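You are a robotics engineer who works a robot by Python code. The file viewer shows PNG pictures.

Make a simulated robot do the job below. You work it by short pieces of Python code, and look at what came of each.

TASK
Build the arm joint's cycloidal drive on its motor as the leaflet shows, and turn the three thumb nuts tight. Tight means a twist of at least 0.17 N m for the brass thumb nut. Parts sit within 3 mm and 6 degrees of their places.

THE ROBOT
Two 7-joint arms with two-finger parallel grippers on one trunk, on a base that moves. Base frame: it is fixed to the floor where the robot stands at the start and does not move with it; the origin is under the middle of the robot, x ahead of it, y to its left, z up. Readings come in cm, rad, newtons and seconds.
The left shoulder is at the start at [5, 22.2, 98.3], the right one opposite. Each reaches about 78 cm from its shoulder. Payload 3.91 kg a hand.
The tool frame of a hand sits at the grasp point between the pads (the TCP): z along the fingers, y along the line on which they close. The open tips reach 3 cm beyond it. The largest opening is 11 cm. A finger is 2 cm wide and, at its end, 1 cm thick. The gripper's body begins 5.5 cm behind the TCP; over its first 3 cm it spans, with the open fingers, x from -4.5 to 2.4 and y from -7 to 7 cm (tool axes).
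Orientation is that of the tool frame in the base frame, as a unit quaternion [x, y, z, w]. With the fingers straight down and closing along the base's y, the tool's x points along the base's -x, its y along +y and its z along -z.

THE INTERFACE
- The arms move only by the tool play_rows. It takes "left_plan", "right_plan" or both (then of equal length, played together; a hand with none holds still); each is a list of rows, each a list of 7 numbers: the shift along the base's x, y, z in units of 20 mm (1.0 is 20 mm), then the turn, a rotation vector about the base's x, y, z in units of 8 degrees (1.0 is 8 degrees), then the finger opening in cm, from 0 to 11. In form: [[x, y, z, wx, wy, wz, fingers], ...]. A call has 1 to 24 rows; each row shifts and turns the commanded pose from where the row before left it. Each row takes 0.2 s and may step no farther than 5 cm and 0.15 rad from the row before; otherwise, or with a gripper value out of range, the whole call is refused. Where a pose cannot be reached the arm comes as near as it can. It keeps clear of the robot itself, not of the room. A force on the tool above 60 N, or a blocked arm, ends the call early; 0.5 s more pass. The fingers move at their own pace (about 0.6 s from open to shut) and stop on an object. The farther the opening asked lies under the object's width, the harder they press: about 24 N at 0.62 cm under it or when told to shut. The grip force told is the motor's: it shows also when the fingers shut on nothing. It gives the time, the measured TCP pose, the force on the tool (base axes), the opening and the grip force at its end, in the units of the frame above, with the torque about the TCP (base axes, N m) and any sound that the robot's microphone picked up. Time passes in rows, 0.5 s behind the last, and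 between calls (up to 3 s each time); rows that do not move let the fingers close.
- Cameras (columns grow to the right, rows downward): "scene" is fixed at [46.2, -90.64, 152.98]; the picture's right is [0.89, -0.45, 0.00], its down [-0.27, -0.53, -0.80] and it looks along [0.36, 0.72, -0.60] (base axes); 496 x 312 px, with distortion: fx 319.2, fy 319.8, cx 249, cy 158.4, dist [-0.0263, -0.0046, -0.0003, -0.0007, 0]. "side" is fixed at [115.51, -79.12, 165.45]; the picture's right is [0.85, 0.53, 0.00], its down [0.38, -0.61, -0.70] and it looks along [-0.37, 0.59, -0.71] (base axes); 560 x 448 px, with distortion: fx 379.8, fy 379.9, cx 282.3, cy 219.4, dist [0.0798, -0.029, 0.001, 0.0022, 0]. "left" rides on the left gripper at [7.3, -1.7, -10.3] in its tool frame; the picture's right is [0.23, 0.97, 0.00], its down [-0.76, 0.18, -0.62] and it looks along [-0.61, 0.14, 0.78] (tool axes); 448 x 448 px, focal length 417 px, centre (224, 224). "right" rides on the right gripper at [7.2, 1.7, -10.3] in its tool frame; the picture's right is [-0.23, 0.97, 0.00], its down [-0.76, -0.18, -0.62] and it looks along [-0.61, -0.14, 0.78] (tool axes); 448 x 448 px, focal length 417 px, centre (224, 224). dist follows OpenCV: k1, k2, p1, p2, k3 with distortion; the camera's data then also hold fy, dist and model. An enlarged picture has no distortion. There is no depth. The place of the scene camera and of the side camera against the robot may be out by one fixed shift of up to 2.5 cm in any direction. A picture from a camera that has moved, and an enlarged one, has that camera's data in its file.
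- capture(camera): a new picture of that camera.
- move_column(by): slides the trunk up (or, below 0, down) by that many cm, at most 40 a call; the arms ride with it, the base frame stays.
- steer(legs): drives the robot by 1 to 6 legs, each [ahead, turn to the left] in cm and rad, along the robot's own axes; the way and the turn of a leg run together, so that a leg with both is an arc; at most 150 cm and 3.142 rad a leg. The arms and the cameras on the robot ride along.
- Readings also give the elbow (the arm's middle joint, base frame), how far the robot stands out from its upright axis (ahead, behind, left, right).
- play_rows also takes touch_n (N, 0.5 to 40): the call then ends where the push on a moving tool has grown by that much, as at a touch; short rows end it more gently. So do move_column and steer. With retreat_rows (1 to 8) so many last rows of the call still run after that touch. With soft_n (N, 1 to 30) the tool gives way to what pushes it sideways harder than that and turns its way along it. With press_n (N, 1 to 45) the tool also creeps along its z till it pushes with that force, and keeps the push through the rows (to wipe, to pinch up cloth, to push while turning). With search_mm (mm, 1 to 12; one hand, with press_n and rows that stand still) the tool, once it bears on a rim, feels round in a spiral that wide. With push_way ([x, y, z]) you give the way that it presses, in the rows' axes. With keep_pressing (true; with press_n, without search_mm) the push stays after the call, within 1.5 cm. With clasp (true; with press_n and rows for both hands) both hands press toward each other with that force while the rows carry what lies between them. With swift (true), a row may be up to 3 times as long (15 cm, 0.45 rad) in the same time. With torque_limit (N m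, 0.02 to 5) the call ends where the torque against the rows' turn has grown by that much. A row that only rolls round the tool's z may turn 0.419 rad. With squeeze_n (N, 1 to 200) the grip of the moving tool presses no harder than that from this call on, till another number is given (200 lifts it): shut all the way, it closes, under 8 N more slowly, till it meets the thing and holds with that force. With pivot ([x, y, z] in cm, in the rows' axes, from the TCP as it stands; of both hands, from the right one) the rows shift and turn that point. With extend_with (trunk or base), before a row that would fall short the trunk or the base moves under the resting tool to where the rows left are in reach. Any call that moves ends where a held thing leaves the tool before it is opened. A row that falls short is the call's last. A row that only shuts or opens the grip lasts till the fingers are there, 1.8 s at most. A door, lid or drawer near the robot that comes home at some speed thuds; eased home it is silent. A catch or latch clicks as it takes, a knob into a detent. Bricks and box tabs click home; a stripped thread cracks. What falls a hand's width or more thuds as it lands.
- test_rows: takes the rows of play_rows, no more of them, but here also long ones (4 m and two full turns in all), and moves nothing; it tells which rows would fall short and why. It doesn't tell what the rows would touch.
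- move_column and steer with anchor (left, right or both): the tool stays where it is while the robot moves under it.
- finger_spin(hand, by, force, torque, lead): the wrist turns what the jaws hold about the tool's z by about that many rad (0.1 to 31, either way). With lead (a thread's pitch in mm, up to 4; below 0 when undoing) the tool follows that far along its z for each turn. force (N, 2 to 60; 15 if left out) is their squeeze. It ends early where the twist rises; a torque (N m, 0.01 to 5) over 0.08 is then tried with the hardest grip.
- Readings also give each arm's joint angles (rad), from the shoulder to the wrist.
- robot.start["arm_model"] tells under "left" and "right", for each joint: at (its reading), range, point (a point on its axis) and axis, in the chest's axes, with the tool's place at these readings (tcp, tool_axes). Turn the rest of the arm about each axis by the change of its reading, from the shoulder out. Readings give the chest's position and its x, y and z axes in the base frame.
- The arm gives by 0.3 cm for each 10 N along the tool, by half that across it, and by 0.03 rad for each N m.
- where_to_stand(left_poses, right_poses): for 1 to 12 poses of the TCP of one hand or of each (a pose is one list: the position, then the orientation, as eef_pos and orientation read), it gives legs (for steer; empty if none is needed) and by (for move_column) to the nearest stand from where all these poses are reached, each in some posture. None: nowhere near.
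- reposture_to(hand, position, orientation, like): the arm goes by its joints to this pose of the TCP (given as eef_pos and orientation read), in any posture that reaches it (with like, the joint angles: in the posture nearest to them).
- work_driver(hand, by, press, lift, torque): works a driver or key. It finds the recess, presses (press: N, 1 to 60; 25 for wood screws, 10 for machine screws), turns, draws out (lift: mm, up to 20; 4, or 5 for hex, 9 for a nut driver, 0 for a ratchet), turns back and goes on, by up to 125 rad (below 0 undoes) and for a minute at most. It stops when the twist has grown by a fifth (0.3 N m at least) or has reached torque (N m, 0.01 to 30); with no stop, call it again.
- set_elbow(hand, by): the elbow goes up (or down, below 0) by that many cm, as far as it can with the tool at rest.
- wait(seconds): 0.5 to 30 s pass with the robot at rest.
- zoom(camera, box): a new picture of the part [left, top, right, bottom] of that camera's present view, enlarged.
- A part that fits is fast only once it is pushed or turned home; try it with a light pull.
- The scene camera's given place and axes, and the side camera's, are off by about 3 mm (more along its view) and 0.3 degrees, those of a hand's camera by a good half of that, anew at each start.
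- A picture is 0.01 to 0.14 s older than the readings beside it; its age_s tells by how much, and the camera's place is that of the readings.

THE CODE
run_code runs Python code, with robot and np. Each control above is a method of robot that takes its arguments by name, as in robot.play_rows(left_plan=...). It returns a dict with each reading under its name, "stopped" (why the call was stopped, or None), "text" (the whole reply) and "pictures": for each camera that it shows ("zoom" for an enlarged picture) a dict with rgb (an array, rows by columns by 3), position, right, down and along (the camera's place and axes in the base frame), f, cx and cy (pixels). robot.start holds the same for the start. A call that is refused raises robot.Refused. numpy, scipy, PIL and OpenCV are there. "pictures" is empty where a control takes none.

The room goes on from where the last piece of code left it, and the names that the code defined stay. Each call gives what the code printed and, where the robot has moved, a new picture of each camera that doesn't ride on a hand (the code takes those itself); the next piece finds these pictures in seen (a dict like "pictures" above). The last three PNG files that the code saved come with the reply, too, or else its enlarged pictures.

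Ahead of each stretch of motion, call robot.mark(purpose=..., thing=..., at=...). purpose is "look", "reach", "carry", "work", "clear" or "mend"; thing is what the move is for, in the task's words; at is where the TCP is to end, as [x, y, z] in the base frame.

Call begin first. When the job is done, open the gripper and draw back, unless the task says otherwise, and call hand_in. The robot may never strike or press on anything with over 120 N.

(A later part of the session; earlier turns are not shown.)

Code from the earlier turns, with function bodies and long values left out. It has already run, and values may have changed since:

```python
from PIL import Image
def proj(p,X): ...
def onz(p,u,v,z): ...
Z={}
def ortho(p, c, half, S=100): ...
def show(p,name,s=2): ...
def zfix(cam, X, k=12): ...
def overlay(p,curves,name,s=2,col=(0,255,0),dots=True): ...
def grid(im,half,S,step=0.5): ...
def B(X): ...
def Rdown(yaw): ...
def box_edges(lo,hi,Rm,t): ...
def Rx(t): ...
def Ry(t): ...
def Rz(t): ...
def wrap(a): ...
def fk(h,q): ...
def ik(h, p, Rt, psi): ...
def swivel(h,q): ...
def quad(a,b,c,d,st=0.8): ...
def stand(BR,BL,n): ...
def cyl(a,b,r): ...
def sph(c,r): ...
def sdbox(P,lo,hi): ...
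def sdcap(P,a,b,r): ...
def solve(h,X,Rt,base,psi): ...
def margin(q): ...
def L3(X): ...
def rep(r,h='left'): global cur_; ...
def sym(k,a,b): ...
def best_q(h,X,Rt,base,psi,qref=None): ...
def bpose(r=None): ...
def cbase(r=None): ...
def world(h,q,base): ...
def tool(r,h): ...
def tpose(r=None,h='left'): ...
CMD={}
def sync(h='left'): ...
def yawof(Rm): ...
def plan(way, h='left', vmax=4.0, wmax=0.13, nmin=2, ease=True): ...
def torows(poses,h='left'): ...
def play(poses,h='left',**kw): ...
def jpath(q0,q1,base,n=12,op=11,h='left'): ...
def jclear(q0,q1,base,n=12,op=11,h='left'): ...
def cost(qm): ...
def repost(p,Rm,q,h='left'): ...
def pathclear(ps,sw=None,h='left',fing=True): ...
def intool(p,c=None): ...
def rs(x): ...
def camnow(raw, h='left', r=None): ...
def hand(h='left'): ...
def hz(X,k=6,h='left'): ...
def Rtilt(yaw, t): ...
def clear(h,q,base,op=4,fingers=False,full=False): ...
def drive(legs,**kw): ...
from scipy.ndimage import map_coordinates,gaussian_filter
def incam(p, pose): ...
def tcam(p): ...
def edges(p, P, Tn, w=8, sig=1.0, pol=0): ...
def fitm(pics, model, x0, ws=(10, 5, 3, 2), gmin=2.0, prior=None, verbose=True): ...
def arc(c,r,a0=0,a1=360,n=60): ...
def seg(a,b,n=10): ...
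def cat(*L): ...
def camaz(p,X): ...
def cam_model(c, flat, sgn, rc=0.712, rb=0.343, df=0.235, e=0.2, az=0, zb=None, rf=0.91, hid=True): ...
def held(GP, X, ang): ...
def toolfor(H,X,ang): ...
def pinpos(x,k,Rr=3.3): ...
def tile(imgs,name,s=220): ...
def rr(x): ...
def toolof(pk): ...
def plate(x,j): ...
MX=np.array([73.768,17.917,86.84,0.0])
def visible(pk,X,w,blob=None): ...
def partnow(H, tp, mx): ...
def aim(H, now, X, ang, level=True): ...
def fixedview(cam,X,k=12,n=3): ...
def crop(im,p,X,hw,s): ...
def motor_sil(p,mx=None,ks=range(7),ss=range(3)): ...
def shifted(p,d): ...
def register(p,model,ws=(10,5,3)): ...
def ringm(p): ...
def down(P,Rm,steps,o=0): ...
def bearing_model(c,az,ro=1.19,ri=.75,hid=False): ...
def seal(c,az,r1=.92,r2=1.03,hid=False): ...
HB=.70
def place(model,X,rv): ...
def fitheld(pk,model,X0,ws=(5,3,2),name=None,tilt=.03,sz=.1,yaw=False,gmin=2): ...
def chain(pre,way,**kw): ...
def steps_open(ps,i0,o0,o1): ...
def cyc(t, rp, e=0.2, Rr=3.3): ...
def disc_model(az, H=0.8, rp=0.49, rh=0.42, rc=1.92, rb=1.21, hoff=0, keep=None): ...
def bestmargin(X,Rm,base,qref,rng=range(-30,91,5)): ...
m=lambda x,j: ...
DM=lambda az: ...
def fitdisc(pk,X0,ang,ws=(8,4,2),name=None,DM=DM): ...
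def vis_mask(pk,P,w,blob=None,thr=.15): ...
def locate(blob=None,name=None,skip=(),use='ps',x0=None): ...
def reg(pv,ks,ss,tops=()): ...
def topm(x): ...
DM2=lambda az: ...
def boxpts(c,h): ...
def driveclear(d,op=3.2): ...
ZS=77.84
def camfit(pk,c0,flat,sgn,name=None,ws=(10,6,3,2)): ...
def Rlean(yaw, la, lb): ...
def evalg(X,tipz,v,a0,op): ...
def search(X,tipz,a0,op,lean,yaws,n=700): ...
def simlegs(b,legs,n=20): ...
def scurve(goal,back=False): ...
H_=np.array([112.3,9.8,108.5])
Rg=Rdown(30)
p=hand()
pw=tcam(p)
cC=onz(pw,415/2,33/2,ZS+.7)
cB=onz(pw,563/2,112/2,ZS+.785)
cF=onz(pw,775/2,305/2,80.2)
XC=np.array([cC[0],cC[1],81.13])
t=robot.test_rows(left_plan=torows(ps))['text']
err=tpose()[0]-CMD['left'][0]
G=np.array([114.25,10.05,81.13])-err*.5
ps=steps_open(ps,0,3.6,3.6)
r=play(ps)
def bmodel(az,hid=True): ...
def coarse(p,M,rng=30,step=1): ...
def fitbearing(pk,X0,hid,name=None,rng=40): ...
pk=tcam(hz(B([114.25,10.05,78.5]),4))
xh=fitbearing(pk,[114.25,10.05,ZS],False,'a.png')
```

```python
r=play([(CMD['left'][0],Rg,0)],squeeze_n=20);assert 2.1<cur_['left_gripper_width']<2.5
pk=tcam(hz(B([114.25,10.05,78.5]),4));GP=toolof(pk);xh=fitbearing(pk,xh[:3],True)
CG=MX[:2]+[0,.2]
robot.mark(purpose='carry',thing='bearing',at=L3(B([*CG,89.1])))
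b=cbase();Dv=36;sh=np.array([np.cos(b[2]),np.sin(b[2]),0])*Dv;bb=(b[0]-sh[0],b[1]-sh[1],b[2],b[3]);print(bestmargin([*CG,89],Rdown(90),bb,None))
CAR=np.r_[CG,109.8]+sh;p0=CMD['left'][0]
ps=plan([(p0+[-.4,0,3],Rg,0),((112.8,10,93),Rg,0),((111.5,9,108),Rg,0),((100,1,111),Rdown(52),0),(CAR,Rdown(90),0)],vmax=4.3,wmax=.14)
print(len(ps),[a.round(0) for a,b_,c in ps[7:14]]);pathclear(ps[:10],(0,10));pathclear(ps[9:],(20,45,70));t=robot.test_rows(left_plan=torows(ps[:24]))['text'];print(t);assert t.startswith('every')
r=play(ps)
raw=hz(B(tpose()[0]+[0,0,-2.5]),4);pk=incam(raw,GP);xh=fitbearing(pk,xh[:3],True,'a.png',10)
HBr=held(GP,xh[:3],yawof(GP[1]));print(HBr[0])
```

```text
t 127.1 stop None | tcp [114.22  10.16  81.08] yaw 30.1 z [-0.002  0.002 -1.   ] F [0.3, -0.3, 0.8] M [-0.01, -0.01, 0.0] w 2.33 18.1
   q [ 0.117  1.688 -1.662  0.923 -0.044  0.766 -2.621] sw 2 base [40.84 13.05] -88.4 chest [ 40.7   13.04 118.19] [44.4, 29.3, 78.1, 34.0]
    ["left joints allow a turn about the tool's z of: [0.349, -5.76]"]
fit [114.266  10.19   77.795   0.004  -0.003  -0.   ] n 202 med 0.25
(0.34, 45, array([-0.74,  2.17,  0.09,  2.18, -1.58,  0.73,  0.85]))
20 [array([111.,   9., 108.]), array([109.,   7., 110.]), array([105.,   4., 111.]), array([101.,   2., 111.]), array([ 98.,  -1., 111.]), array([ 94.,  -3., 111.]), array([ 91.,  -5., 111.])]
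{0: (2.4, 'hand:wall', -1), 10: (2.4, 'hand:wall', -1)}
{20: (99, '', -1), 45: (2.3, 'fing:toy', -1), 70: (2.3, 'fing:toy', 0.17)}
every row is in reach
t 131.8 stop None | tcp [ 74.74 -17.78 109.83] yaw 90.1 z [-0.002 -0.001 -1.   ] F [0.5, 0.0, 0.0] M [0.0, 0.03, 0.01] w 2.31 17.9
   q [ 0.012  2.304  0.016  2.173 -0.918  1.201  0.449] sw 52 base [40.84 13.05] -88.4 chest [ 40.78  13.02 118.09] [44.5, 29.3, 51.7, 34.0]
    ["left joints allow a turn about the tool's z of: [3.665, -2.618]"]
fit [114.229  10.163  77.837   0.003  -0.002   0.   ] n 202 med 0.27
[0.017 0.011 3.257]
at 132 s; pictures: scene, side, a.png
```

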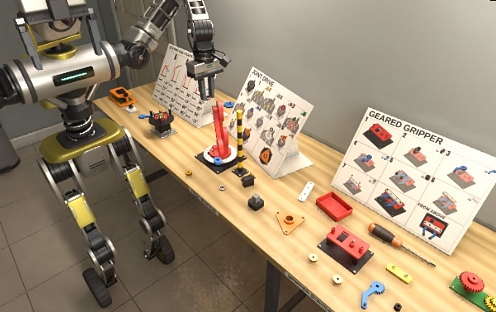

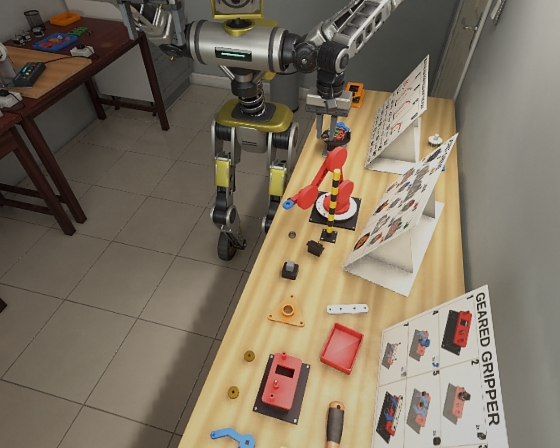

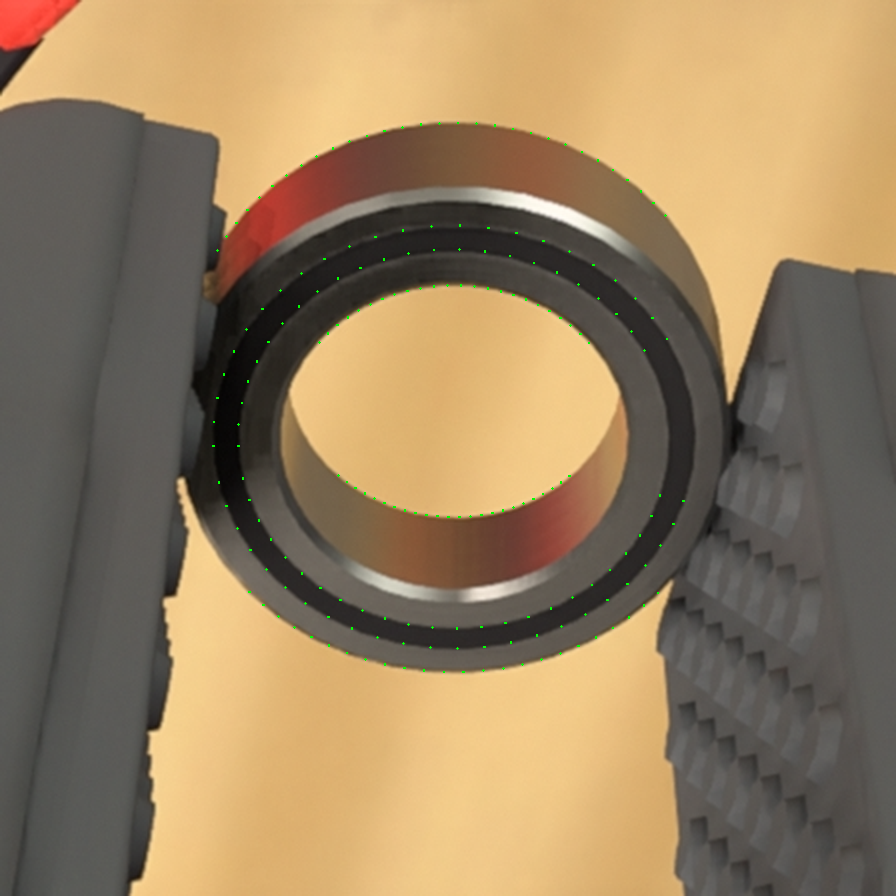

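```python
assert driveclear(-36,2.4)>1.5
r=drive([[-36,0]])
P1,R1=toolfor(HBr,[*CG,90.2],90);ps=plan([(P1,R1,0)]);pathclear(ps);t=robot.test_rows(left_plan=torows(ps))['text'];assert t.startswith('every'),t
r=play(ps)
mx,tp=locate((HBr,1.2,0,.7));now=partnow(HBr,tp,mx)
c=np.r_[mx[:2]+[0,.2],mx[2]-.2];pk=tcam(hz(B(c),6));Image.fromarray(grid(ortho(pk,c,1.2,250),1.2,250,.2)).save('a.png')
az=camaz(pk,c);xg_=fitm([pk],lambda x,j:cat(arc((x[0],x[1],c[2]),.719,az-100,az+100,40)),c[:2],ws=(6,3,2));print(xg_-mx[:2])
```

```text
drive clearance (2.0101080747080764, 'fing:toy')
t 134.2 stop None | tcp [ 73.62  17.72 109.84] yaw 89.6 z [-0.004  0.002 -1.   ] F [-0.6, 0.2, 0.7] M [0.03, -0.02, 0.02] w 2.31 18.6
   q [ 0.016  2.304  0.012  2.173 -0.918  1.201  0.447] sw 52 base [39.8  48.68] -88.9 chest [ 39.97  48.69 118.17] [44.6, 29.3, 51.7, 34.0]
{52: (15.7, 'fing:P', 0.25)}
t 136.7 stop None | tcp [73.93 18.1  93.5 ] yaw 90.2 z [-0.004 -0.001 -1.   ] F [0.8, -0.9, -0.2] M [0.0, 0.02, -0.02] w 2.31 18.8
   q [-0.503  2.258 -0.042  2.236 -1.382  0.728  0.73 ] sw 42 base [40.12 48.8 ] -88.8 chest [ 39.88  48.84 118.12] [44.5, 29.3, 52.7, 34.0]
    ["left joints allow a turn about the tool's z of: [3.665, -2.443]"]
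rim [73.688 17.867 86.836 -0.   ] 82 motor [73.673 17.838 86.924  0.119] ['p0', 'p3', 'p4', 'p5', 'p6', 's0', 's2'] [0.4 0.5 0.3 0.2 0.4 1.  0.7]
part at [0.184 0.305] z 90.13 ang 90.0 tilt [ 0.001 -0.   ]
fit [73.645 18.041] n 40 med 0.25
[-0.027  0.203]
at 137 s; pictures: scene, side, a.png
```

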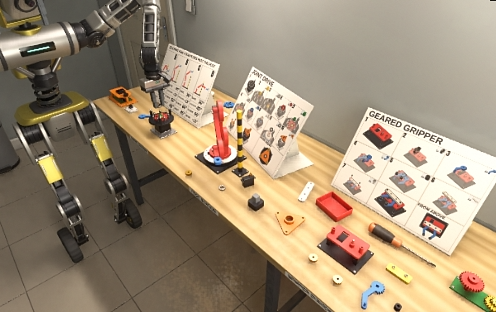

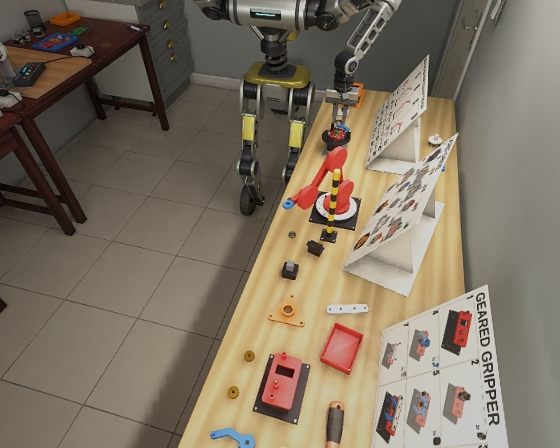

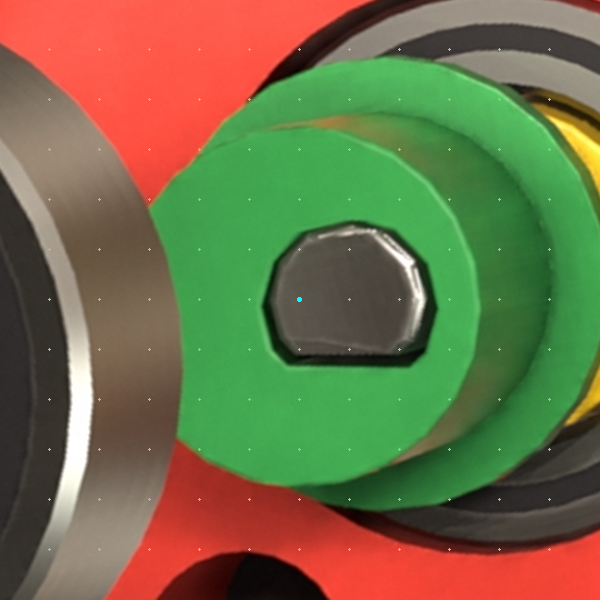

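```python
CG=MX[:2]+[-.025,.2]
P2,R2_=aim(HBr,now,[*CG,86.95],90)
r=play(plan([(P2+[0,0,1.2],R2_,0),(P2,R2_,0)],vmax=1.0))
mx,tp=locate((HBr,1.2,0,.7));now=partnow(HBr,tp,mx)
assert np.abs(now[0][:2]-CG).max()<.15 and now[0][2]>86.7
P3,R3=aim(HBr,now,[*CG,86.8],90,False)
r=play(down(P3,R3,[.1]*4+[.15]*2+[.1]*7),touch_n=5)
mx,tp=locate((HBr,1.2,0,.7));now=partnow(HBr,tp,mx)
Z['t']=hz(B([*CG,86.4]),4);show(Z['t'],'a.png',1)
```

```text
t 138.2 stop None | tcp [73.72 18.   90.29] yaw 90.2 z [-0.003 -0.002 -1.   ] F [0.1, 0.0, -0.2] M [0.0, 0.0, -0.01] w 2.31 18.0
   q [-0.651  2.29  -0.014  2.204 -1.471  0.63   0.81 ] sw 38 base [40.12 48.8 ] -88.8 chest [ 39.93  48.82 117.91] [44.4, 29.3, 52.0, 34.0]
    ["left joints allow a turn about the tool's z of: [3.84, -2.269]"]
rim [73.658 17.887 86.807  0.   ] 90 motor [73.645 17.868 86.858  0.077] ['p0', 'p2', 'p4', 'p5', 'p6', 's0', 's2'] [0.2 0.2 0.4 1.4 1.1 0.7 2.9]
part at [0.039 0.161] z 87.01 ang 90.0 tilt [0.001 0.001]
t 141.4 stop stopped in row 13 (left hand): the force on the tool changed by as much as was asked; the commanded pose now lies on the row's line, as far along as the tool got | tcp [73.67 18.03 89.17] yaw 90.2 z [-0.003 -0.002 -1.   ] F [0.0, -0.4, 0.6] M [-0.01, -0.01, 0.01] w 2.31 17.9
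   q [-0.71   2.297  0.002  2.192 -1.517  0.602  0.852] sw 37 base [40.12 48.8 ] -88.8 chest [ 39.92  48.82 117.91] [44.4, 29.3, 51.8, 34.0]
    ["left joints allow a turn about the tool's z of: [3.84, -2.269]", "stopped in row 13 (left hand): the force on the tool changed by as much as was asked; the commanded pose now lies on the row's line, as far along as the tool got"]
rim [73.722 17.886 86.93  -0.   ] 91 motor [73.709 17.87  86.965  0.084] ['p0', 'p2', 'p4', 'p5', 'p6', 's0', 's2'] [0.5 0.7 2.2 2.  0.8 1.6 4.2]
part at [-0.066  0.197] z 85.80 ang 90.0 tilt [0.001 0.001]
at 141 s; pictures: scene, side, a.png
```

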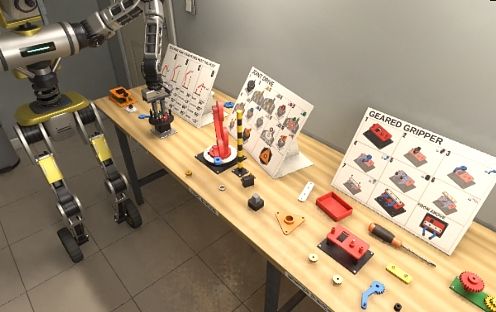

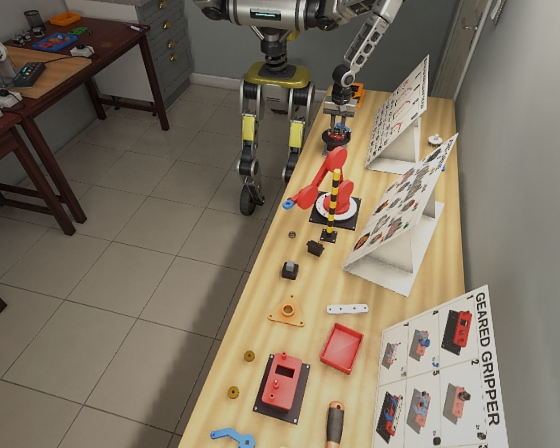

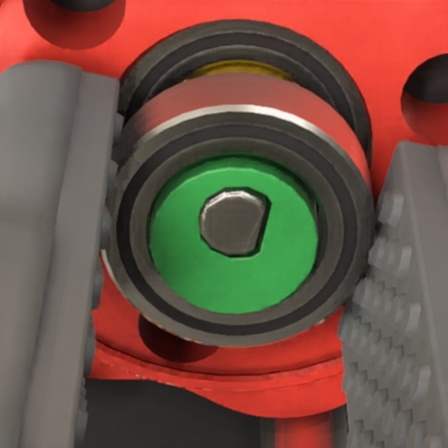

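```python
DMB=lambda az:disc_model(az,.785,.472,.426,1.938,1.221,hoff=30)
xb,_=fitdisc(Z['blue1'],[cB[0]+.06,cB[1]+.06,ZS],6,ws=(5,3,2),DM=DMB)
YB=90+xb[3];XBl=np.array([xb[0],xb[1],81.38]);Rg=Rdown(YB)
b=cbase();Dv=28;sh=np.array([np.cos(b[2]),np.sin(b[2]),0])*Dv;bb=(b[0]+sh[0],b[1]+sh[1],b[2],b[3])
for sw in(-8,0,8,15):
    o=[]
    for z in(105,100,95,90,85,81.3):
        q=best_q('left',[XBl[0],XBl[1],z],Rg,bb,sw,np.array([0,2,-1.4,1.2,0,1.2,-1.5]));o.append('   -   ' if q is None else '%4.1f %s'%clear('left',q,bb,6.8,True))
    print(sw,' | '.join(o),None if q is None else q.round(2))
H_=np.array([XBl[0]-.5,XBl[1],109.3])-sh
p0,Rc,_=CMD['left'];robot.mark(purpose='clear',thing='bearing',at=L3(B(p0+[0,0,6])))
pre=[(p0,Rc,2.9),(p0+[0,0,.8],Rc,2.9),(p0+[0,0,2.4],Rc,2.9)]
ps=steps_open(chain(pre,[(p0+[.5,.5,6],Rc,6.8),((82,25,106),Rdown(92),6.8),((96,35,111),Rdown(94),6.8),(H_,Rg,6.8)],vmax=4.3),6,2.9,6.8)
print(len(ps));pathclear(ps,(30,45,60));t=robot.test_rows(left_plan=torows(ps[:24]))['text'];print(t);assert t.startswith('every')
r=play(ps[:5]) if False else None
robot.mark(purpose='reach',thing='blue disc',at=L3(B(XBl)))
r=play(ps)
pv=fixedview('side',[*MX[:2],86.5]);crop(overlay(pv,[],None,3),pv,[*MX[:2],86],250,3).save('a.png')
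```

```text
fit [112.11   17.368  77.754   5.604  -0.      0.   ] n 349 med 0.07
-8  3.8 hand:wall |  3.8 hand:wall |  3.8 hand:wall |  3.8 hand:wall |  3.6 fore:P |  1.5 fore:P [-0.38  1.77 -1.32  1.08  0.21  0.69 -1.61]
0  3.8 hand:wall |  3.8 hand:wall |  3.8 hand:wall |  3.8 hand:wall |  3.8 hand:wall |  1.7 fing:P [-0.01  1.76 -1.56  1.08  0.    0.68 -1.49]
8  3.8 hand:wall |  3.8 hand:wall |  3.8 hand:wall |  3.8 hand:wall |  3.7 fore:P |  1.5 fore:P [ 0.36  1.77 -1.81  1.08 -0.21  0.69 -1.38]
15  3.8 hand:wall |  3.8 hand:wall |  3.8 hand:wall |  3.8 hand:wall |  3.3 fore:P |  1.2 fore:P [ 0.65  1.79 -1.98  1.08 -0.39  0.7  -1.28]
18
{30: (2.8, 'fing:P', -1), 45: (2.8, 'fing:P', -1), 60: (2.8, 'fing:P', 0.08)}
every row is in reach
t 145.4 stop None | tcp [110.89  45.28 109.07] yaw 95.4 z [ 0.005 -0.003 -1.   ] F [-0.1, 0.2, -0.4] M [0.02, 0.04, 0.0] w 6.82 0.0
   q [ 1.012  2.274 -1.269  1.26  -1.196  1.543 -0.894] sw 72 base [40.12 48.8 ] -88.8 chest [ 39.92  48.81 117.96] [44.4, 29.3, 76.7, 34.0]
    ["left joints allow a turn about the tool's z of: [2.094, -5.061]"]
at 145 s; pictures: scene, side, a.png
```

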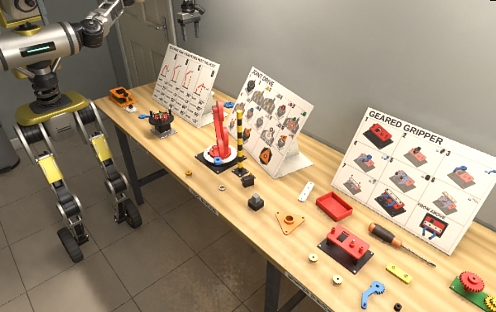

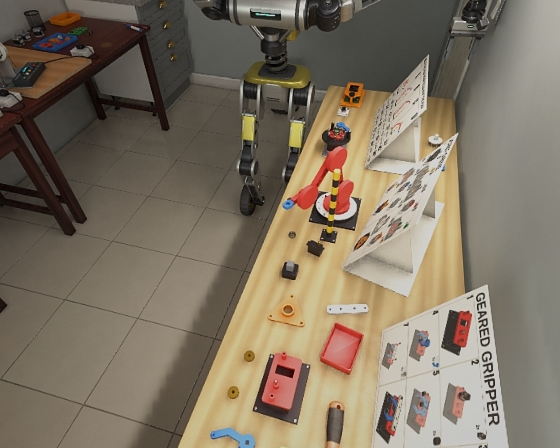

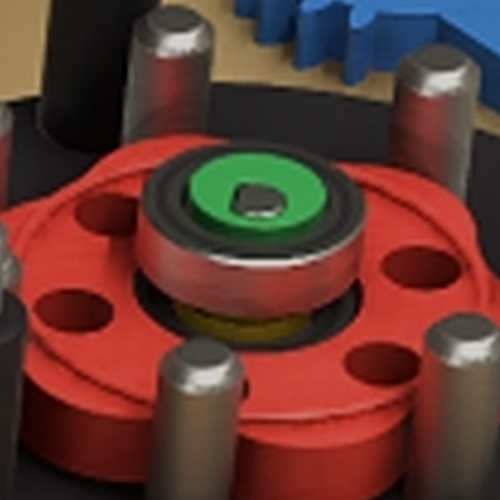

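```python
r=rep(robot.set_elbow(hand='left',by=20))
legs=[[28,.04]];tr=simlegs(bpose(),legs);q=np.array(cur_['left_joint angles']);print(tr[-1],min(clear('left',q,(*p,cbase()[3]),6.8,True) for p in tr))
r=drive(legs);CMD['left'][2]=6.8
ps=plan([(np.array([XBl[0]-.3,XBl[1],100]),Rg,6.8),(XBl+[0,0,4],Rg,6.8)],vmax=3.5);ps=steps_open(ps,0,6.8,6.8);o=pathclear(ps,(-10,4,15));t=robot.test_rows(left_plan=torows(ps))['text'];print(t);assert t.startswith('every') and min(v[0] for v in o.values())>1.5
r=play(ps);print(clear('left',np.array(r['left_joint angles']),cbase(),6.8,True,True))
pk=tcam(hz(B([*xb[:2],78.5]),2.2));xb,_=fitdisc(pk,[xb[0],xb[1],ZS],xb[3],ws=(12,6,3,2),DM=DMB);show(pk,'a.png',1)
Z['t']=zfix('scene',B([103,15,103]),6);show(Z['t'],'b.png')
```

```text
t 147.4 stop None | tcp [110.92  45.36 109.24] yaw 95.4 z [ 0.004 -0.002 -1.   ] F [0.0, 0.5, -0.6] M [-0.04, 0.0, -0.03] w 6.82 0.1
   q [ 0.112  2.391 -1.529  1.257 -0.15   1.14  -1.405] sw 8 base [40.12 48.8 ] -88.8 chest [ 39.91  48.83 117.91] [44.4, 29.3, 76.7, 34.0]
[41.268 20.83  -1.51 ] (3.424050530251108, 'hand:wall')
t 149.7 stop None | tcp [112.13  19.82 109.13] yaw 97.7 z [ 0.003 -0.003 -1.   ] F [0.2, 0.2, -0.7] M [0.05, -0.02, 0.0] w 6.82 0.0
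   q [ 0.113  2.389 -1.529  1.255 -0.152  1.141 -1.405] sw 8 base [41.11 20.87] -86.6 chest [ 41.08  20.37 117.86] [44.5, 29.3, 76.7, 34.0]
{-10: (3.8, 'hand:wall', 0.18), 4: (3.8, 'hand:wall', 0.18), 15: (3.7, 'fore:P', 0.19)}
every row is in reach
t 152.6 stop None | tcp [112.12  17.43  85.31] yaw 95.8 z [ 0.001 -0.004 -1.   ] F [-0.2, -0.2, 0.6] M [0.0, 0.0, 0.0] w 6.82 0.1
   q [ 0.108  1.885 -1.541  1.206 -0.208  0.691 -1.363] sw 8 base [41.11 20.82] -86.6 chest [ 41.08  20.36 117.86] [44.4, 29.3, 76.5, 34.0]
    ["left joints allow a turn about the tool's z of: [1.92, -4.887]"]
{'hand:wall': 3.7, 'fore:P': 4.0, 'fing:P': 4.3, 'wrist:P': 6.4}
fit [111.953  17.318  77.832   5.588   0.001  -0.003] n 344 med 0.09
at 153 s; pictures: scene, side, a.png, b.png
```

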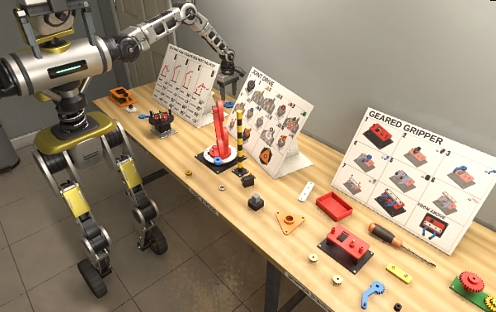

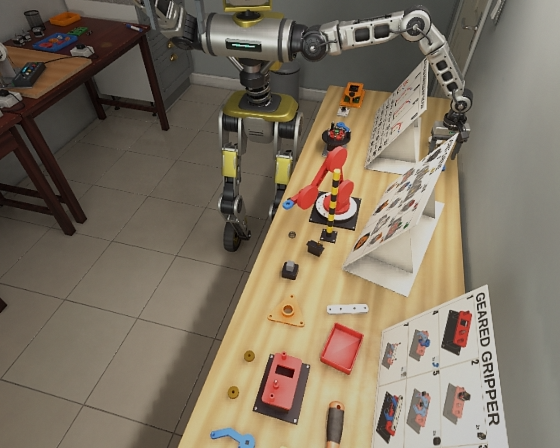

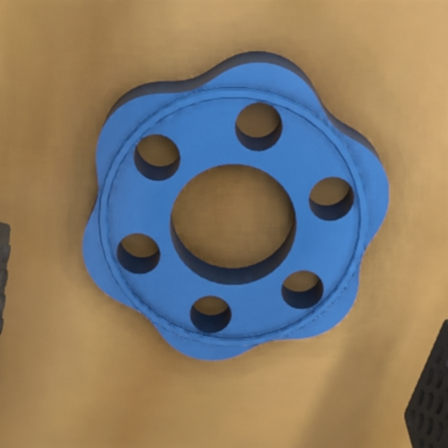

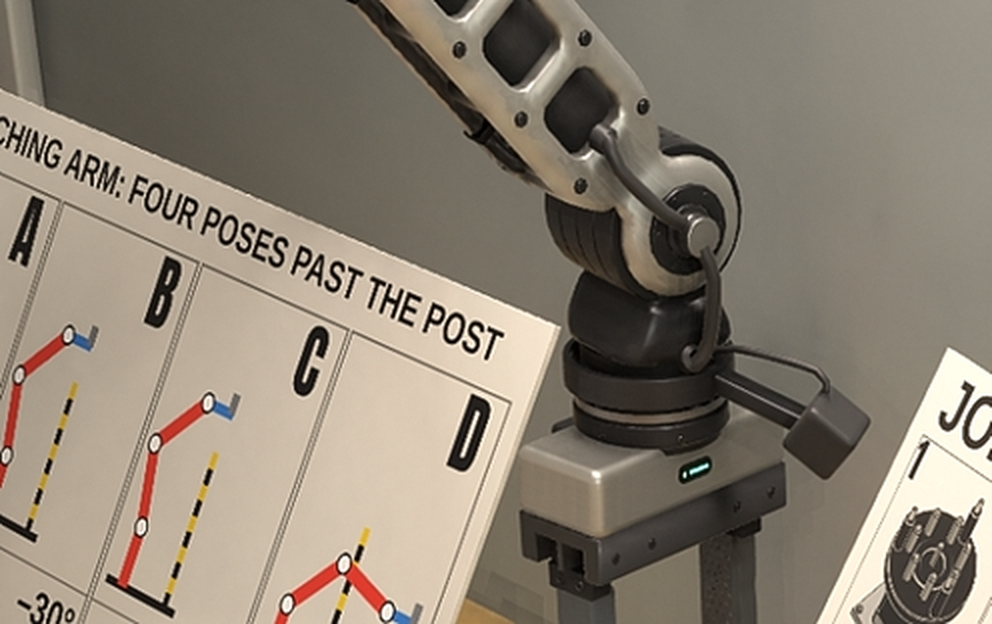

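```python
err=toolof(pk)[0]-CMD['left'][0];print(err)
G=np.array([xb[0],xb[1],81.42])-err*[.7,.7,.3];Rg=Rdown(90+xb[3])
ps=steps_open(plan([(G+[0,0,1.5],Rg,6.8),(G,Rg,6.8)],vmax=1.4),0,6.8,6.8);pathclear(ps);r=play(ps)
pk=tcam(hz(B([*xb[:2],78.5]),1.8));xb,_=fitdisc(pk,xb[:3],xb[3],ws=(14,8,4,2),DM=DMB);d=xb[:3]-toolof(pk)[0];print(d);show(pk,'a.png',1)
if np.abs(d[:2]).max()<.3 and -3.68<d[2]<-3.42:
    r=play([(CMD['left'][0],Rg,0)],squeeze_n=20)
    pk=tcam(hz(B([*xb[:2],78.5]),1.8));GP=toolof(pk);xg,Rd=fitdisc(pk,xb[:3],xb[3],ws=(14,8,4,2),DM=DMB,name='a.png');HD=(GP[1].T@(xg[:3]-GP[0]),GP[1].T@Rd);print(HD[0])
```

```text
[0.002 0.161 0.005]
{8: (1.5, 'fing:P', 0.68)}
t 154.0 stop None | tcp [111.95  17.37  81.47] yaw 95.8 z [ 0.001 -0.004 -1.   ] F [0.6, 0.1, 0.2] M [0.04, 0.0, 0.01] w 6.82 0.1
   q [ 0.106  1.777 -1.546  1.134 -0.208  0.653 -1.361] sw 8 base [41.11 20.82] -86.6 chest [ 41.09  20.34 117.86] [44.4, 29.3, 76.3, 34.0]
    ["left joints allow a turn about the tool's z of: [1.745, -4.887]"]
fit [111.986  17.411  77.884   5.603  -0.001  -0.003] n 344 med 0.1
[-0.012  0.024 -3.619]
t 154.8 stop None | tcp [111.96  17.36  81.46] yaw 95.8 z [ 0.001 -0.004 -1.   ] F [-0.5, -0.6, 0.3] M [-0.02, -0.01, 0.0] w 5.45 19.0
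   q [ 0.106  1.777 -1.546  1.134 -0.208  0.653 -1.361] sw 8 base [41.11 20.82] -86.6 chest [ 41.08  20.35 117.86] [44.4, 29.3, 76.3, 34.0]
    ["left joints allow a turn about the tool's z of: [1.745, -4.887]"]
fit [112.     17.416  77.89    5.712  -0.001  -0.002] n 345 med 0.1
[-0.05   0.003  3.607]
at 155 s; pictures: scene, side, a.png
```

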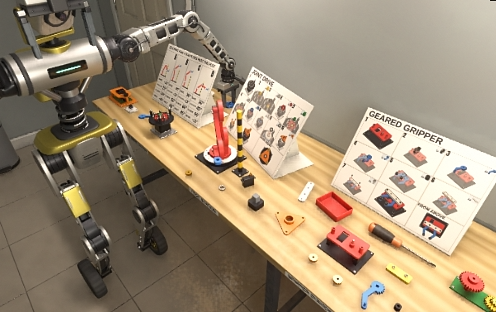

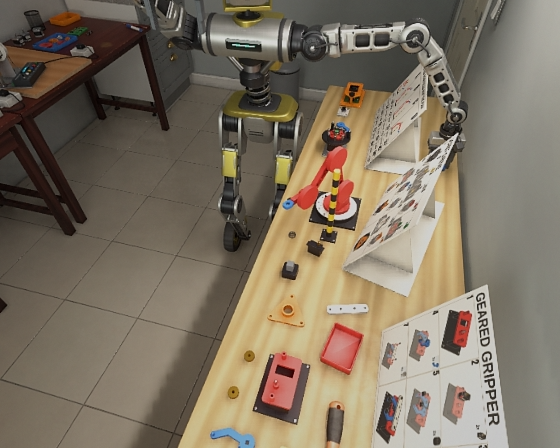

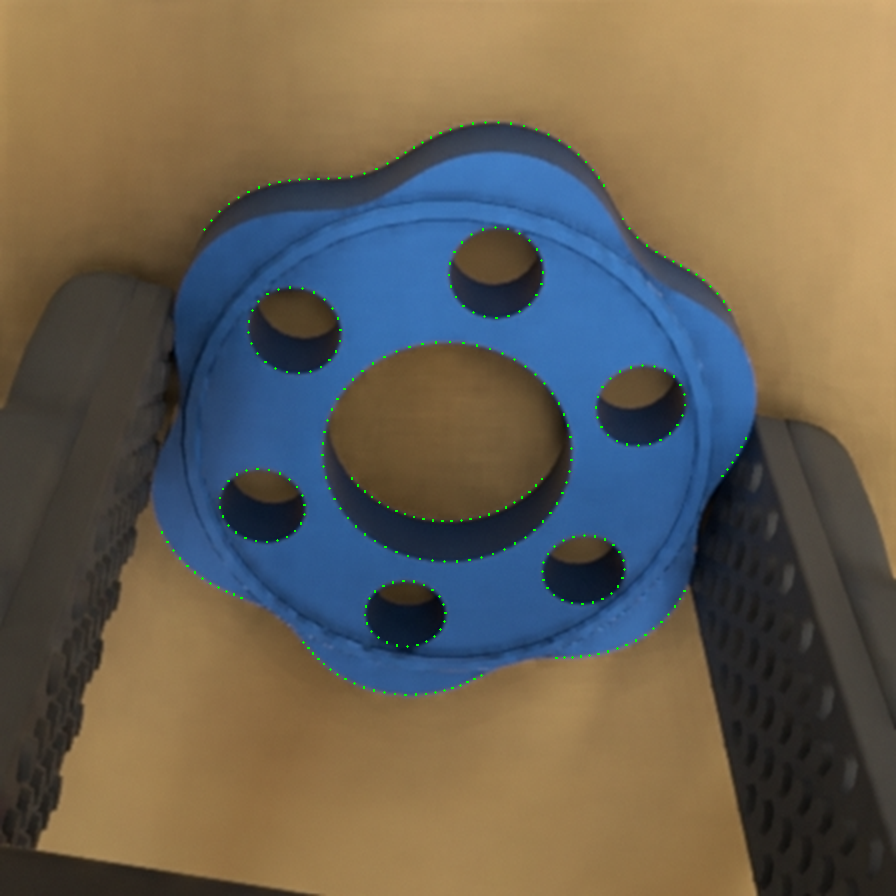

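```python
robot.mark(purpose='carry',thing='blue disc',at=L3(B([*CG,90.1])))
b=cbase();Dv=28;sh=np.array([np.cos(b[2]),np.sin(b[2]),0])*Dv;bb=(b[0]-sh[0],b[1]-sh[1],b[2],b[3]);print(bestmargin([*CG,90],Rdown(150),bb,None))
CAR=np.r_[CG,104]+sh;p0=CMD['left'][0]
ps=plan([(p0+[0,0,2.5],Rg,0),((111.8,17,97),Rg,0),((111,16.5,109.5),Rg,0),((103,11,112.5),Rdown(108),0),((92,3,112),Rdown(125),0),(CAR,Rdown(149),0)],vmax=4.0,wmax=.12)
print(len(ps),[a.round(0) for a,b_,c in ps[7:15]]);pathclear(ps[:10],(0,10));pathclear(ps[9:],(45,70));t=robot.test_rows(left_plan=torows(ps[:24]))['text'];print(t);assert t.startswith('every')
r=play(ps);assert r['left_gripper_width']>5.2
assert driveclear(-28,5.5)>1.5
r=drive([[-28,0]])
P1,R1=toolfor(HD,[*CG,89.0],59);print(yawof(R1));ps=plan([(P1,R1,0)],vmax=3.5);pathclear(ps);t=robot.test_rows(left_plan=torows(ps))['text'];assert t.startswith('every'),t
r=play(ps)
mx,tp=locate((HD,2.85,0,.85));pk=tcam(hz(B(tp[0]+tp[1]@HD[0]),1.8));X_=tp[0]+tp[1]@HD[0];xg,Rd=fitdisc(pk,X_,59,ws=(8,5,3,2),DM=DMB);HD2=(tp[1].T@(xg[:3]-tp[0]),tp[1].T@Rd);print(HD2[0],HD[0]);HD=HD2;now=partnow(HD,tp,mx)
p=hand();show(p,'a.png')
```

```text
(0.33, 45, array([-0.71,  2.21,  0.1 ,  2.19, -1.52,  0.74,  1.85]))
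21 [array([111.,  17., 109.]), array([109.,  15., 111.]), array([106.,  13., 112.]), array([102.,  11., 112.]), array([ 99.,   8., 112.]), array([ 96.,   6., 112.]), array([ 93.,   4., 112.]), array([ 90.,   2., 112.])]
{0: (2.9, 'fore:P', -1), 10: (2.5, 'fore:P', -1)}
{45: (4.5, 'fing:toy', -1), 70: (4.5, 'fing:toy', 0.18)}
every row is in reach
t 159.7 stop None | tcp [ 75.63  -9.72 103.95] yaw 149.0 z [-0.002 -0.004 -1.   ] F [0.6, -1.1, -0.2] M [-0.01, 0.03, -0.04] w 5.45 18.7
   q [-0.161  2.29   0.     2.222 -1.056  1.018  1.529] sw 49 base [41.11 20.82] -86.6 chest [ 41.09  20.36 117.89] [44.4, 29.3, 52.0, 34.0]
    ["left joints allow a turn about the tool's z of: [4.712, -1.571]"]
drive clearance (3.147373404940751, 'fing:toy')
t 161.5 stop None | tcp [ 73.86  18.54 104.02] yaw 149.1 z [-0.003 -0.007 -1.   ] F [-0.3, 0.8, -0.2] M [-0.04, -0.02, -0.04] w 5.45 18.3
   q [-0.159  2.292 -0.003  2.222 -1.056  1.016  1.529] sw 49 base [39.32 48.87] -86.2 chest [ 39.26  48.83 118.01] [44.2, 29.3, 52.0, 34.0]
149.03344645965544
{49: (14.6, 'cam:P', 0.28)}
t 163.7 stop None | tcp [73.87 17.87 92.43] yaw 149.1 z [ 0.003  0.003 -1.   ] F [0.5, 0.0, -0.4] M [-0.03, -0.03, 0.0] w 5.45 18.3
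   q [-0.613  2.327  0.028  2.187 -1.356  0.681  1.74 ] sw 39 base [39.32 48.89] -86.2 chest [ 39.27  48.53 118.05] [44.5, 29.3, 51.2, 34.0]
    ["left joints allow a turn about the tool's z of: [4.712, -1.396]"]
rim [73.646 17.915 86.794  0.   ] 76 motor [73.668 17.888 86.858  0.065] ['p0', 'p5', 'p6', 's0', 's1'] [0.4 0.7 0.4 1.  2.4]
fit [73.821 17.907 88.9   58.986  0.005 -0.01 ] n 344 med 0.16
[-0.014 -0.004  3.574] [-0.05   0.003  3.607]
part at [0.154 0.019] z 88.88 ang 58.9 tilt [-0.01  -0.005]
at 164 s; pictures: scene, side, a.png
```

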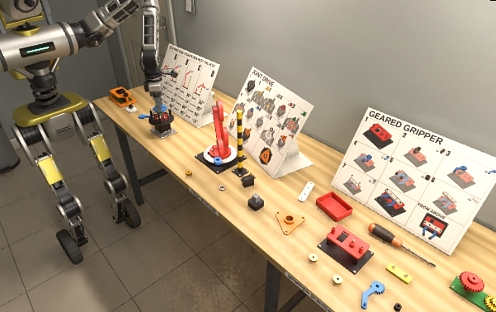

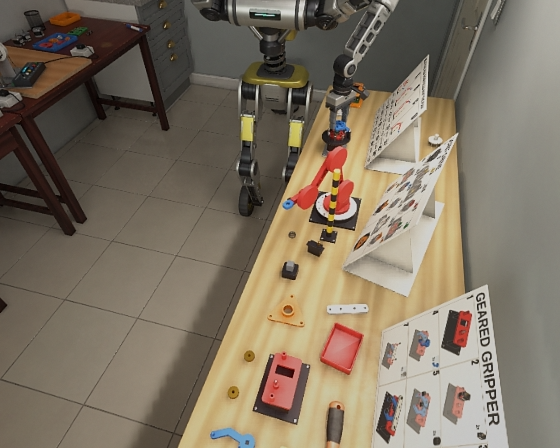

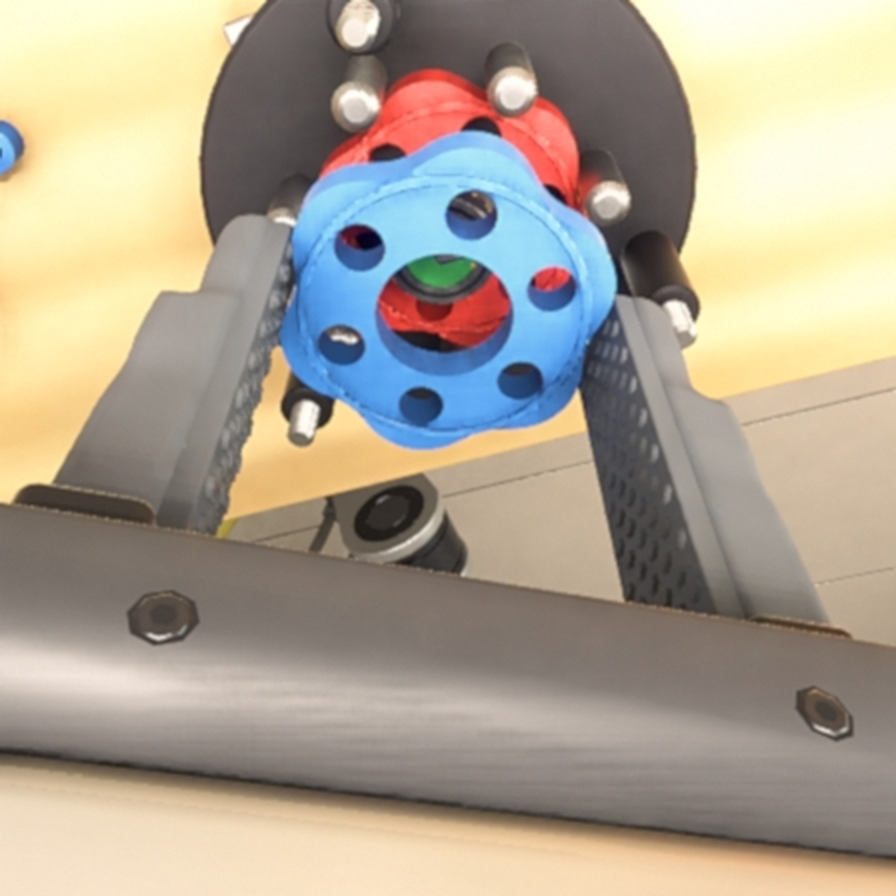

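```python
CB=MX[:2]+[-.04,.2]
P2,R2_=aim(HD,now,[*CB,87.05],58.7)
r=play(plan([(P2+[0,0,1.1],R2_,0),(P2,R2_,0)],vmax=.8))
mx,tp=locate((HD,2.85,0,.85));pk=tcam(hz(B(tp[0]+tp[1]@HD[0]),1.8));X_=tp[0]+tp[1]@HD[0];xg,Rd=fitdisc(pk,X_,58.7,ws=(5,3,2),DM=DMB);HD=(tp[1].T@(xg[:3]-tp[0]),tp[1].T@Rd);print(HD[0]);now=partnow(HD,tp,mx)
c=np.r_[CB,86.5]+mx[:3]-MX[:3];pk=tcam(hz(B(c),5));az=camaz(pk,c)
m=lambda x,j:cat(*[arc((x[0],x[1],c[2]),r_,az+80,az+280,30) for r_ in(.937,1.044)])
xb_=fitm([pk],m,c[:2],ws=(5,3,2));print('bearing',xb_-mx[:2]);overlay(pk,[m(xb_,0)[0]],'a.png');
```

```text
t 165.1 stop None | tcp [73.69 18.05 90.65] yaw 148.6 z [-0.003 -0.007 -1.   ] F [0.5, -0.5, 0.0] M [-0.05, 0.0, 0.02] w 5.45 18.8
   q [-0.674  2.306  0.038  2.187 -1.442  0.646  1.794] sw 39 base [39.32 48.89] -86.2 chest [ 39.24  48.53 118.11] [44.4, 29.3, 51.7, 33.9]
    ["left joints allow a turn about the tool's z of: [4.712, -1.396]"]
rim [73.657 17.866 86.845 -0.   ] 77 motor [73.68  17.838 86.921  0.051] ['p0', 'p5', 'p6', 's0', 's1', 's2'] [0.2 0.4 0.3 0.2 0.8 0.5]
fit [73.663 18.136 87.118 58.61  -0.006  0.001] n 344 med 0.17
[-0.012 -0.003  3.57 ]
part at [-0.017  0.298] z 87.04 ang 58.6 tilt [0.001 0.006]
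fit [73.609 18.019] n 57 med 0.37
bearing [-0.072  0.181]
at 165 s; pictures: scene, side, a.png
```

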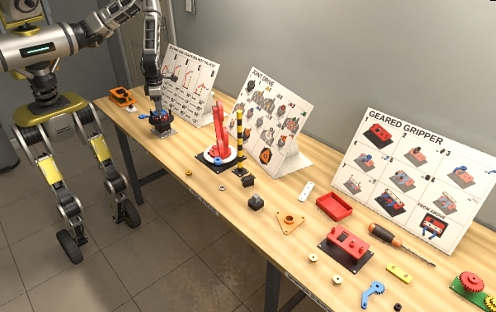

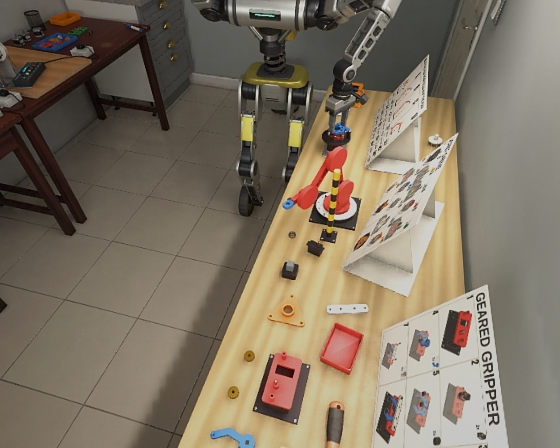

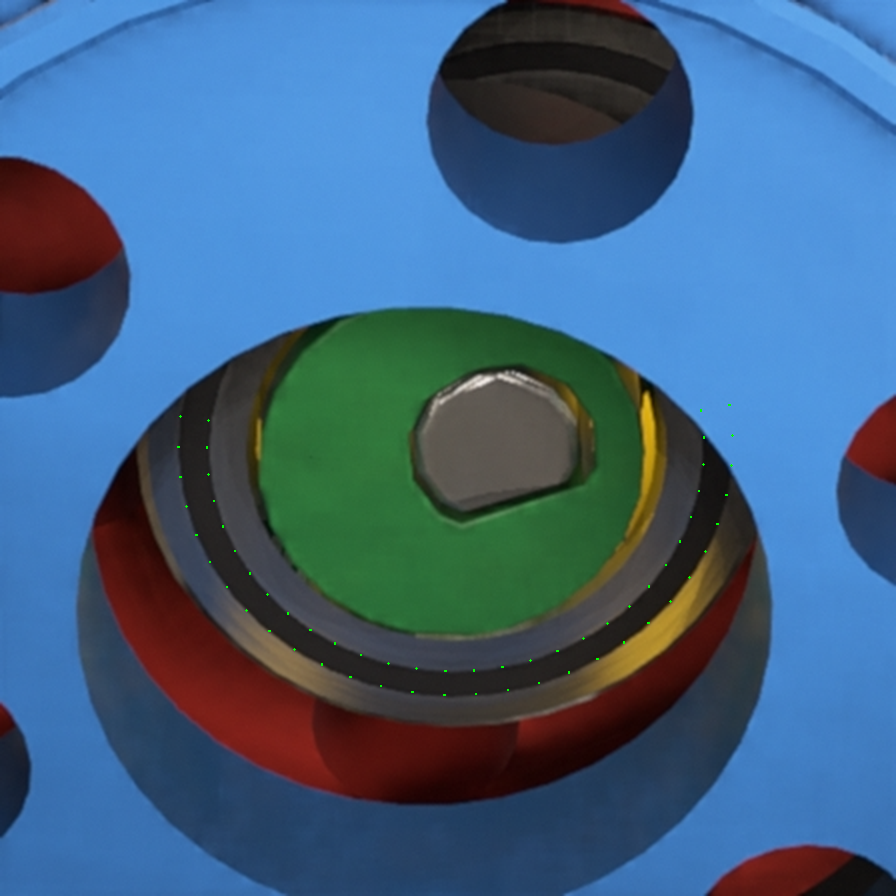

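```python
CB=MX[:2]+[-.055,.19]
P3,R3=aim(HD,now,[*CB,86.95],58.3,False)
r=play(down(P3,R3,[.09]*9),touch_n=4)
mx,tp=locate((HD,2.85,0,.85));pk=tcam(hz(B(tp[0]+tp[1]@HD[0]),1.8));X_=tp[0]+tp[1]@HD[0];xg,Rd=fitdisc(pk,X_,58.3,ws=(5,3,2),DM=DMB);HD=(tp[1].T@(xg[:3]-tp[0]),tp[1].T@Rd);print(HD[0]);now=partnow(HD,tp,mx)
c=np.r_[CB,86.5]+mx[:3]-MX[:3];pk=tcam(hz(B(c),4));show(pk,'a.png',1)
pv=fixedview('side',[*MX[:2],86.5]);crop(overlay(pv,[],None,3),pv,[*MX[:2],86.6],400,3).save('b.png')
```

```text
t 167.7 stop stopped in row 10 (left hand): the force on the tool changed by as much as was asked; the commanded pose now lies on the row's line, as far along as the tool got | tcp [73.65 17.97 89.98] yaw 148.6 z [-0.003 -0.007 -1.   ] F [0.5, -0.1, 0.7] M [0.04, 0.0, -0.02] w 5.45 18.8
   q [-0.705  2.311  0.047  2.175 -1.456  0.632  1.806] sw 38 base [39.32 48.89] -86.2 chest [ 39.21  48.53 118.11] [44.4, 29.3, 51.5, 34.0]
    ["left joints allow a turn about the tool's z of: [4.712, -1.222]", "stopped in row 10 (left hand): the force on the tool changed by as much as was asked; the commanded pose now lies on the row's line, as far along as the tool got"]
rim [73.625 17.846 86.851  0.   ] 80 motor [73.632 17.831 86.881 -0.03 ] ['p0', 'p5', 'p6', 's0', 's1'] [0.6 2.4 3.1 0.3 3.9]
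fit [73.6   17.984 86.487 58.525 -0.003  0.005] n 343 med 0.16
[-0.025 -0.002  3.581]
part at [-0.032  0.154] z 86.45 ang 58.6 tilt [0.005 0.003]
at 168 s; pictures: scene, side, a.png, b.png
```

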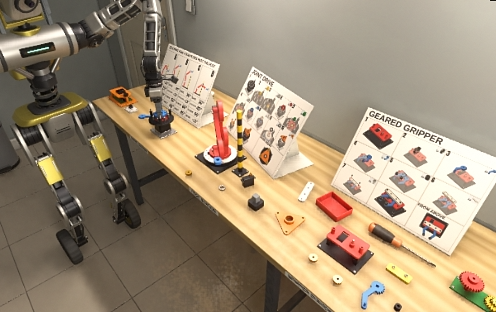

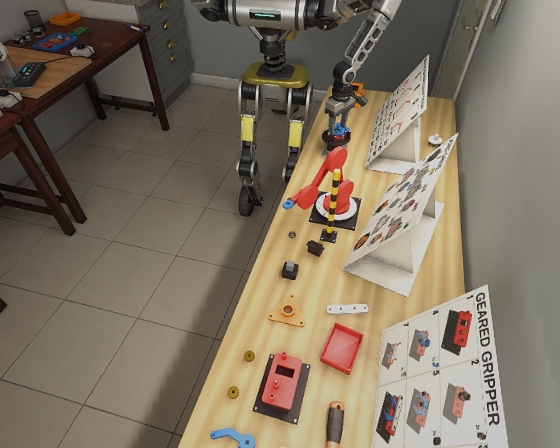

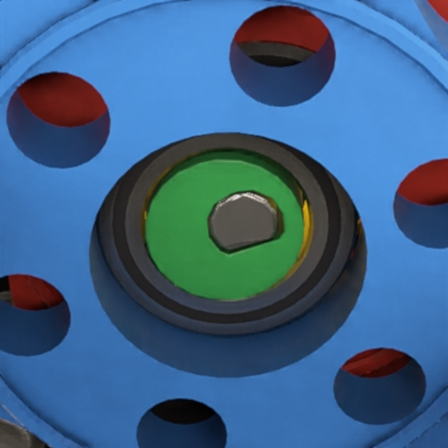

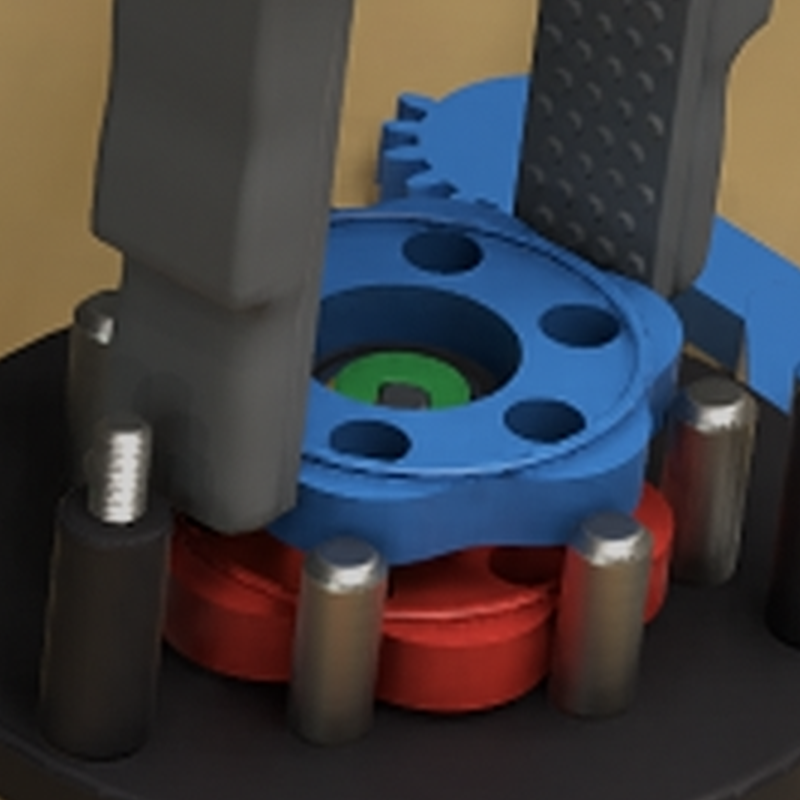

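```python
p0,Rc,_=CMD['left']
r=play([(p0,Rc,5.95),(p0,Rc,5.95)])
mx,tp=locate()
pk=tcam(hz(B([*CB,86.3]),1.7));xg,Rd=fitdisc(pk,np.r_[CB,85.8]+mx[:3]-MX[:3],58.5,ws=(10,6,3,2),DM=DMB,name='a.png');print('rel',xg[:3]-mx[:3]+[0,0,MX[2]])
```

```text
t 168.5 stop None | tcp [73.64 17.96 89.98] yaw 148.6 z [-0.003 -0.007 -1.   ] F [-0.2, 0.4, -0.6] M [0.03, -0.02, -0.03] w 5.97 0.1
   q [-0.705  2.311  0.049  2.175 -1.456  0.632  1.806] sw 38 base [39.31 48.89] -86.2 chest [ 39.22  48.54 118.11] [44.4, 29.3, 51.5, 33.9]
    ["left joints allow a turn about the tool's z of: [4.712, -1.222]"]
rim [73.626 17.844 86.851  0.   ] 100 motor [73.637 17.821 86.906  0.015] ['p0', 'p2', 'p3', 'p5', 'p6', 's0', 's1'] [0.5 0.5 0.6 2.2 1.3 0.2 1.6]
fit [73.588 17.998 85.87  58.474  0.002 -0.004] n 344 med 0.2
rel [-0.05   0.177 85.804]
at 169 s; pictures: scene, side, a.png
```

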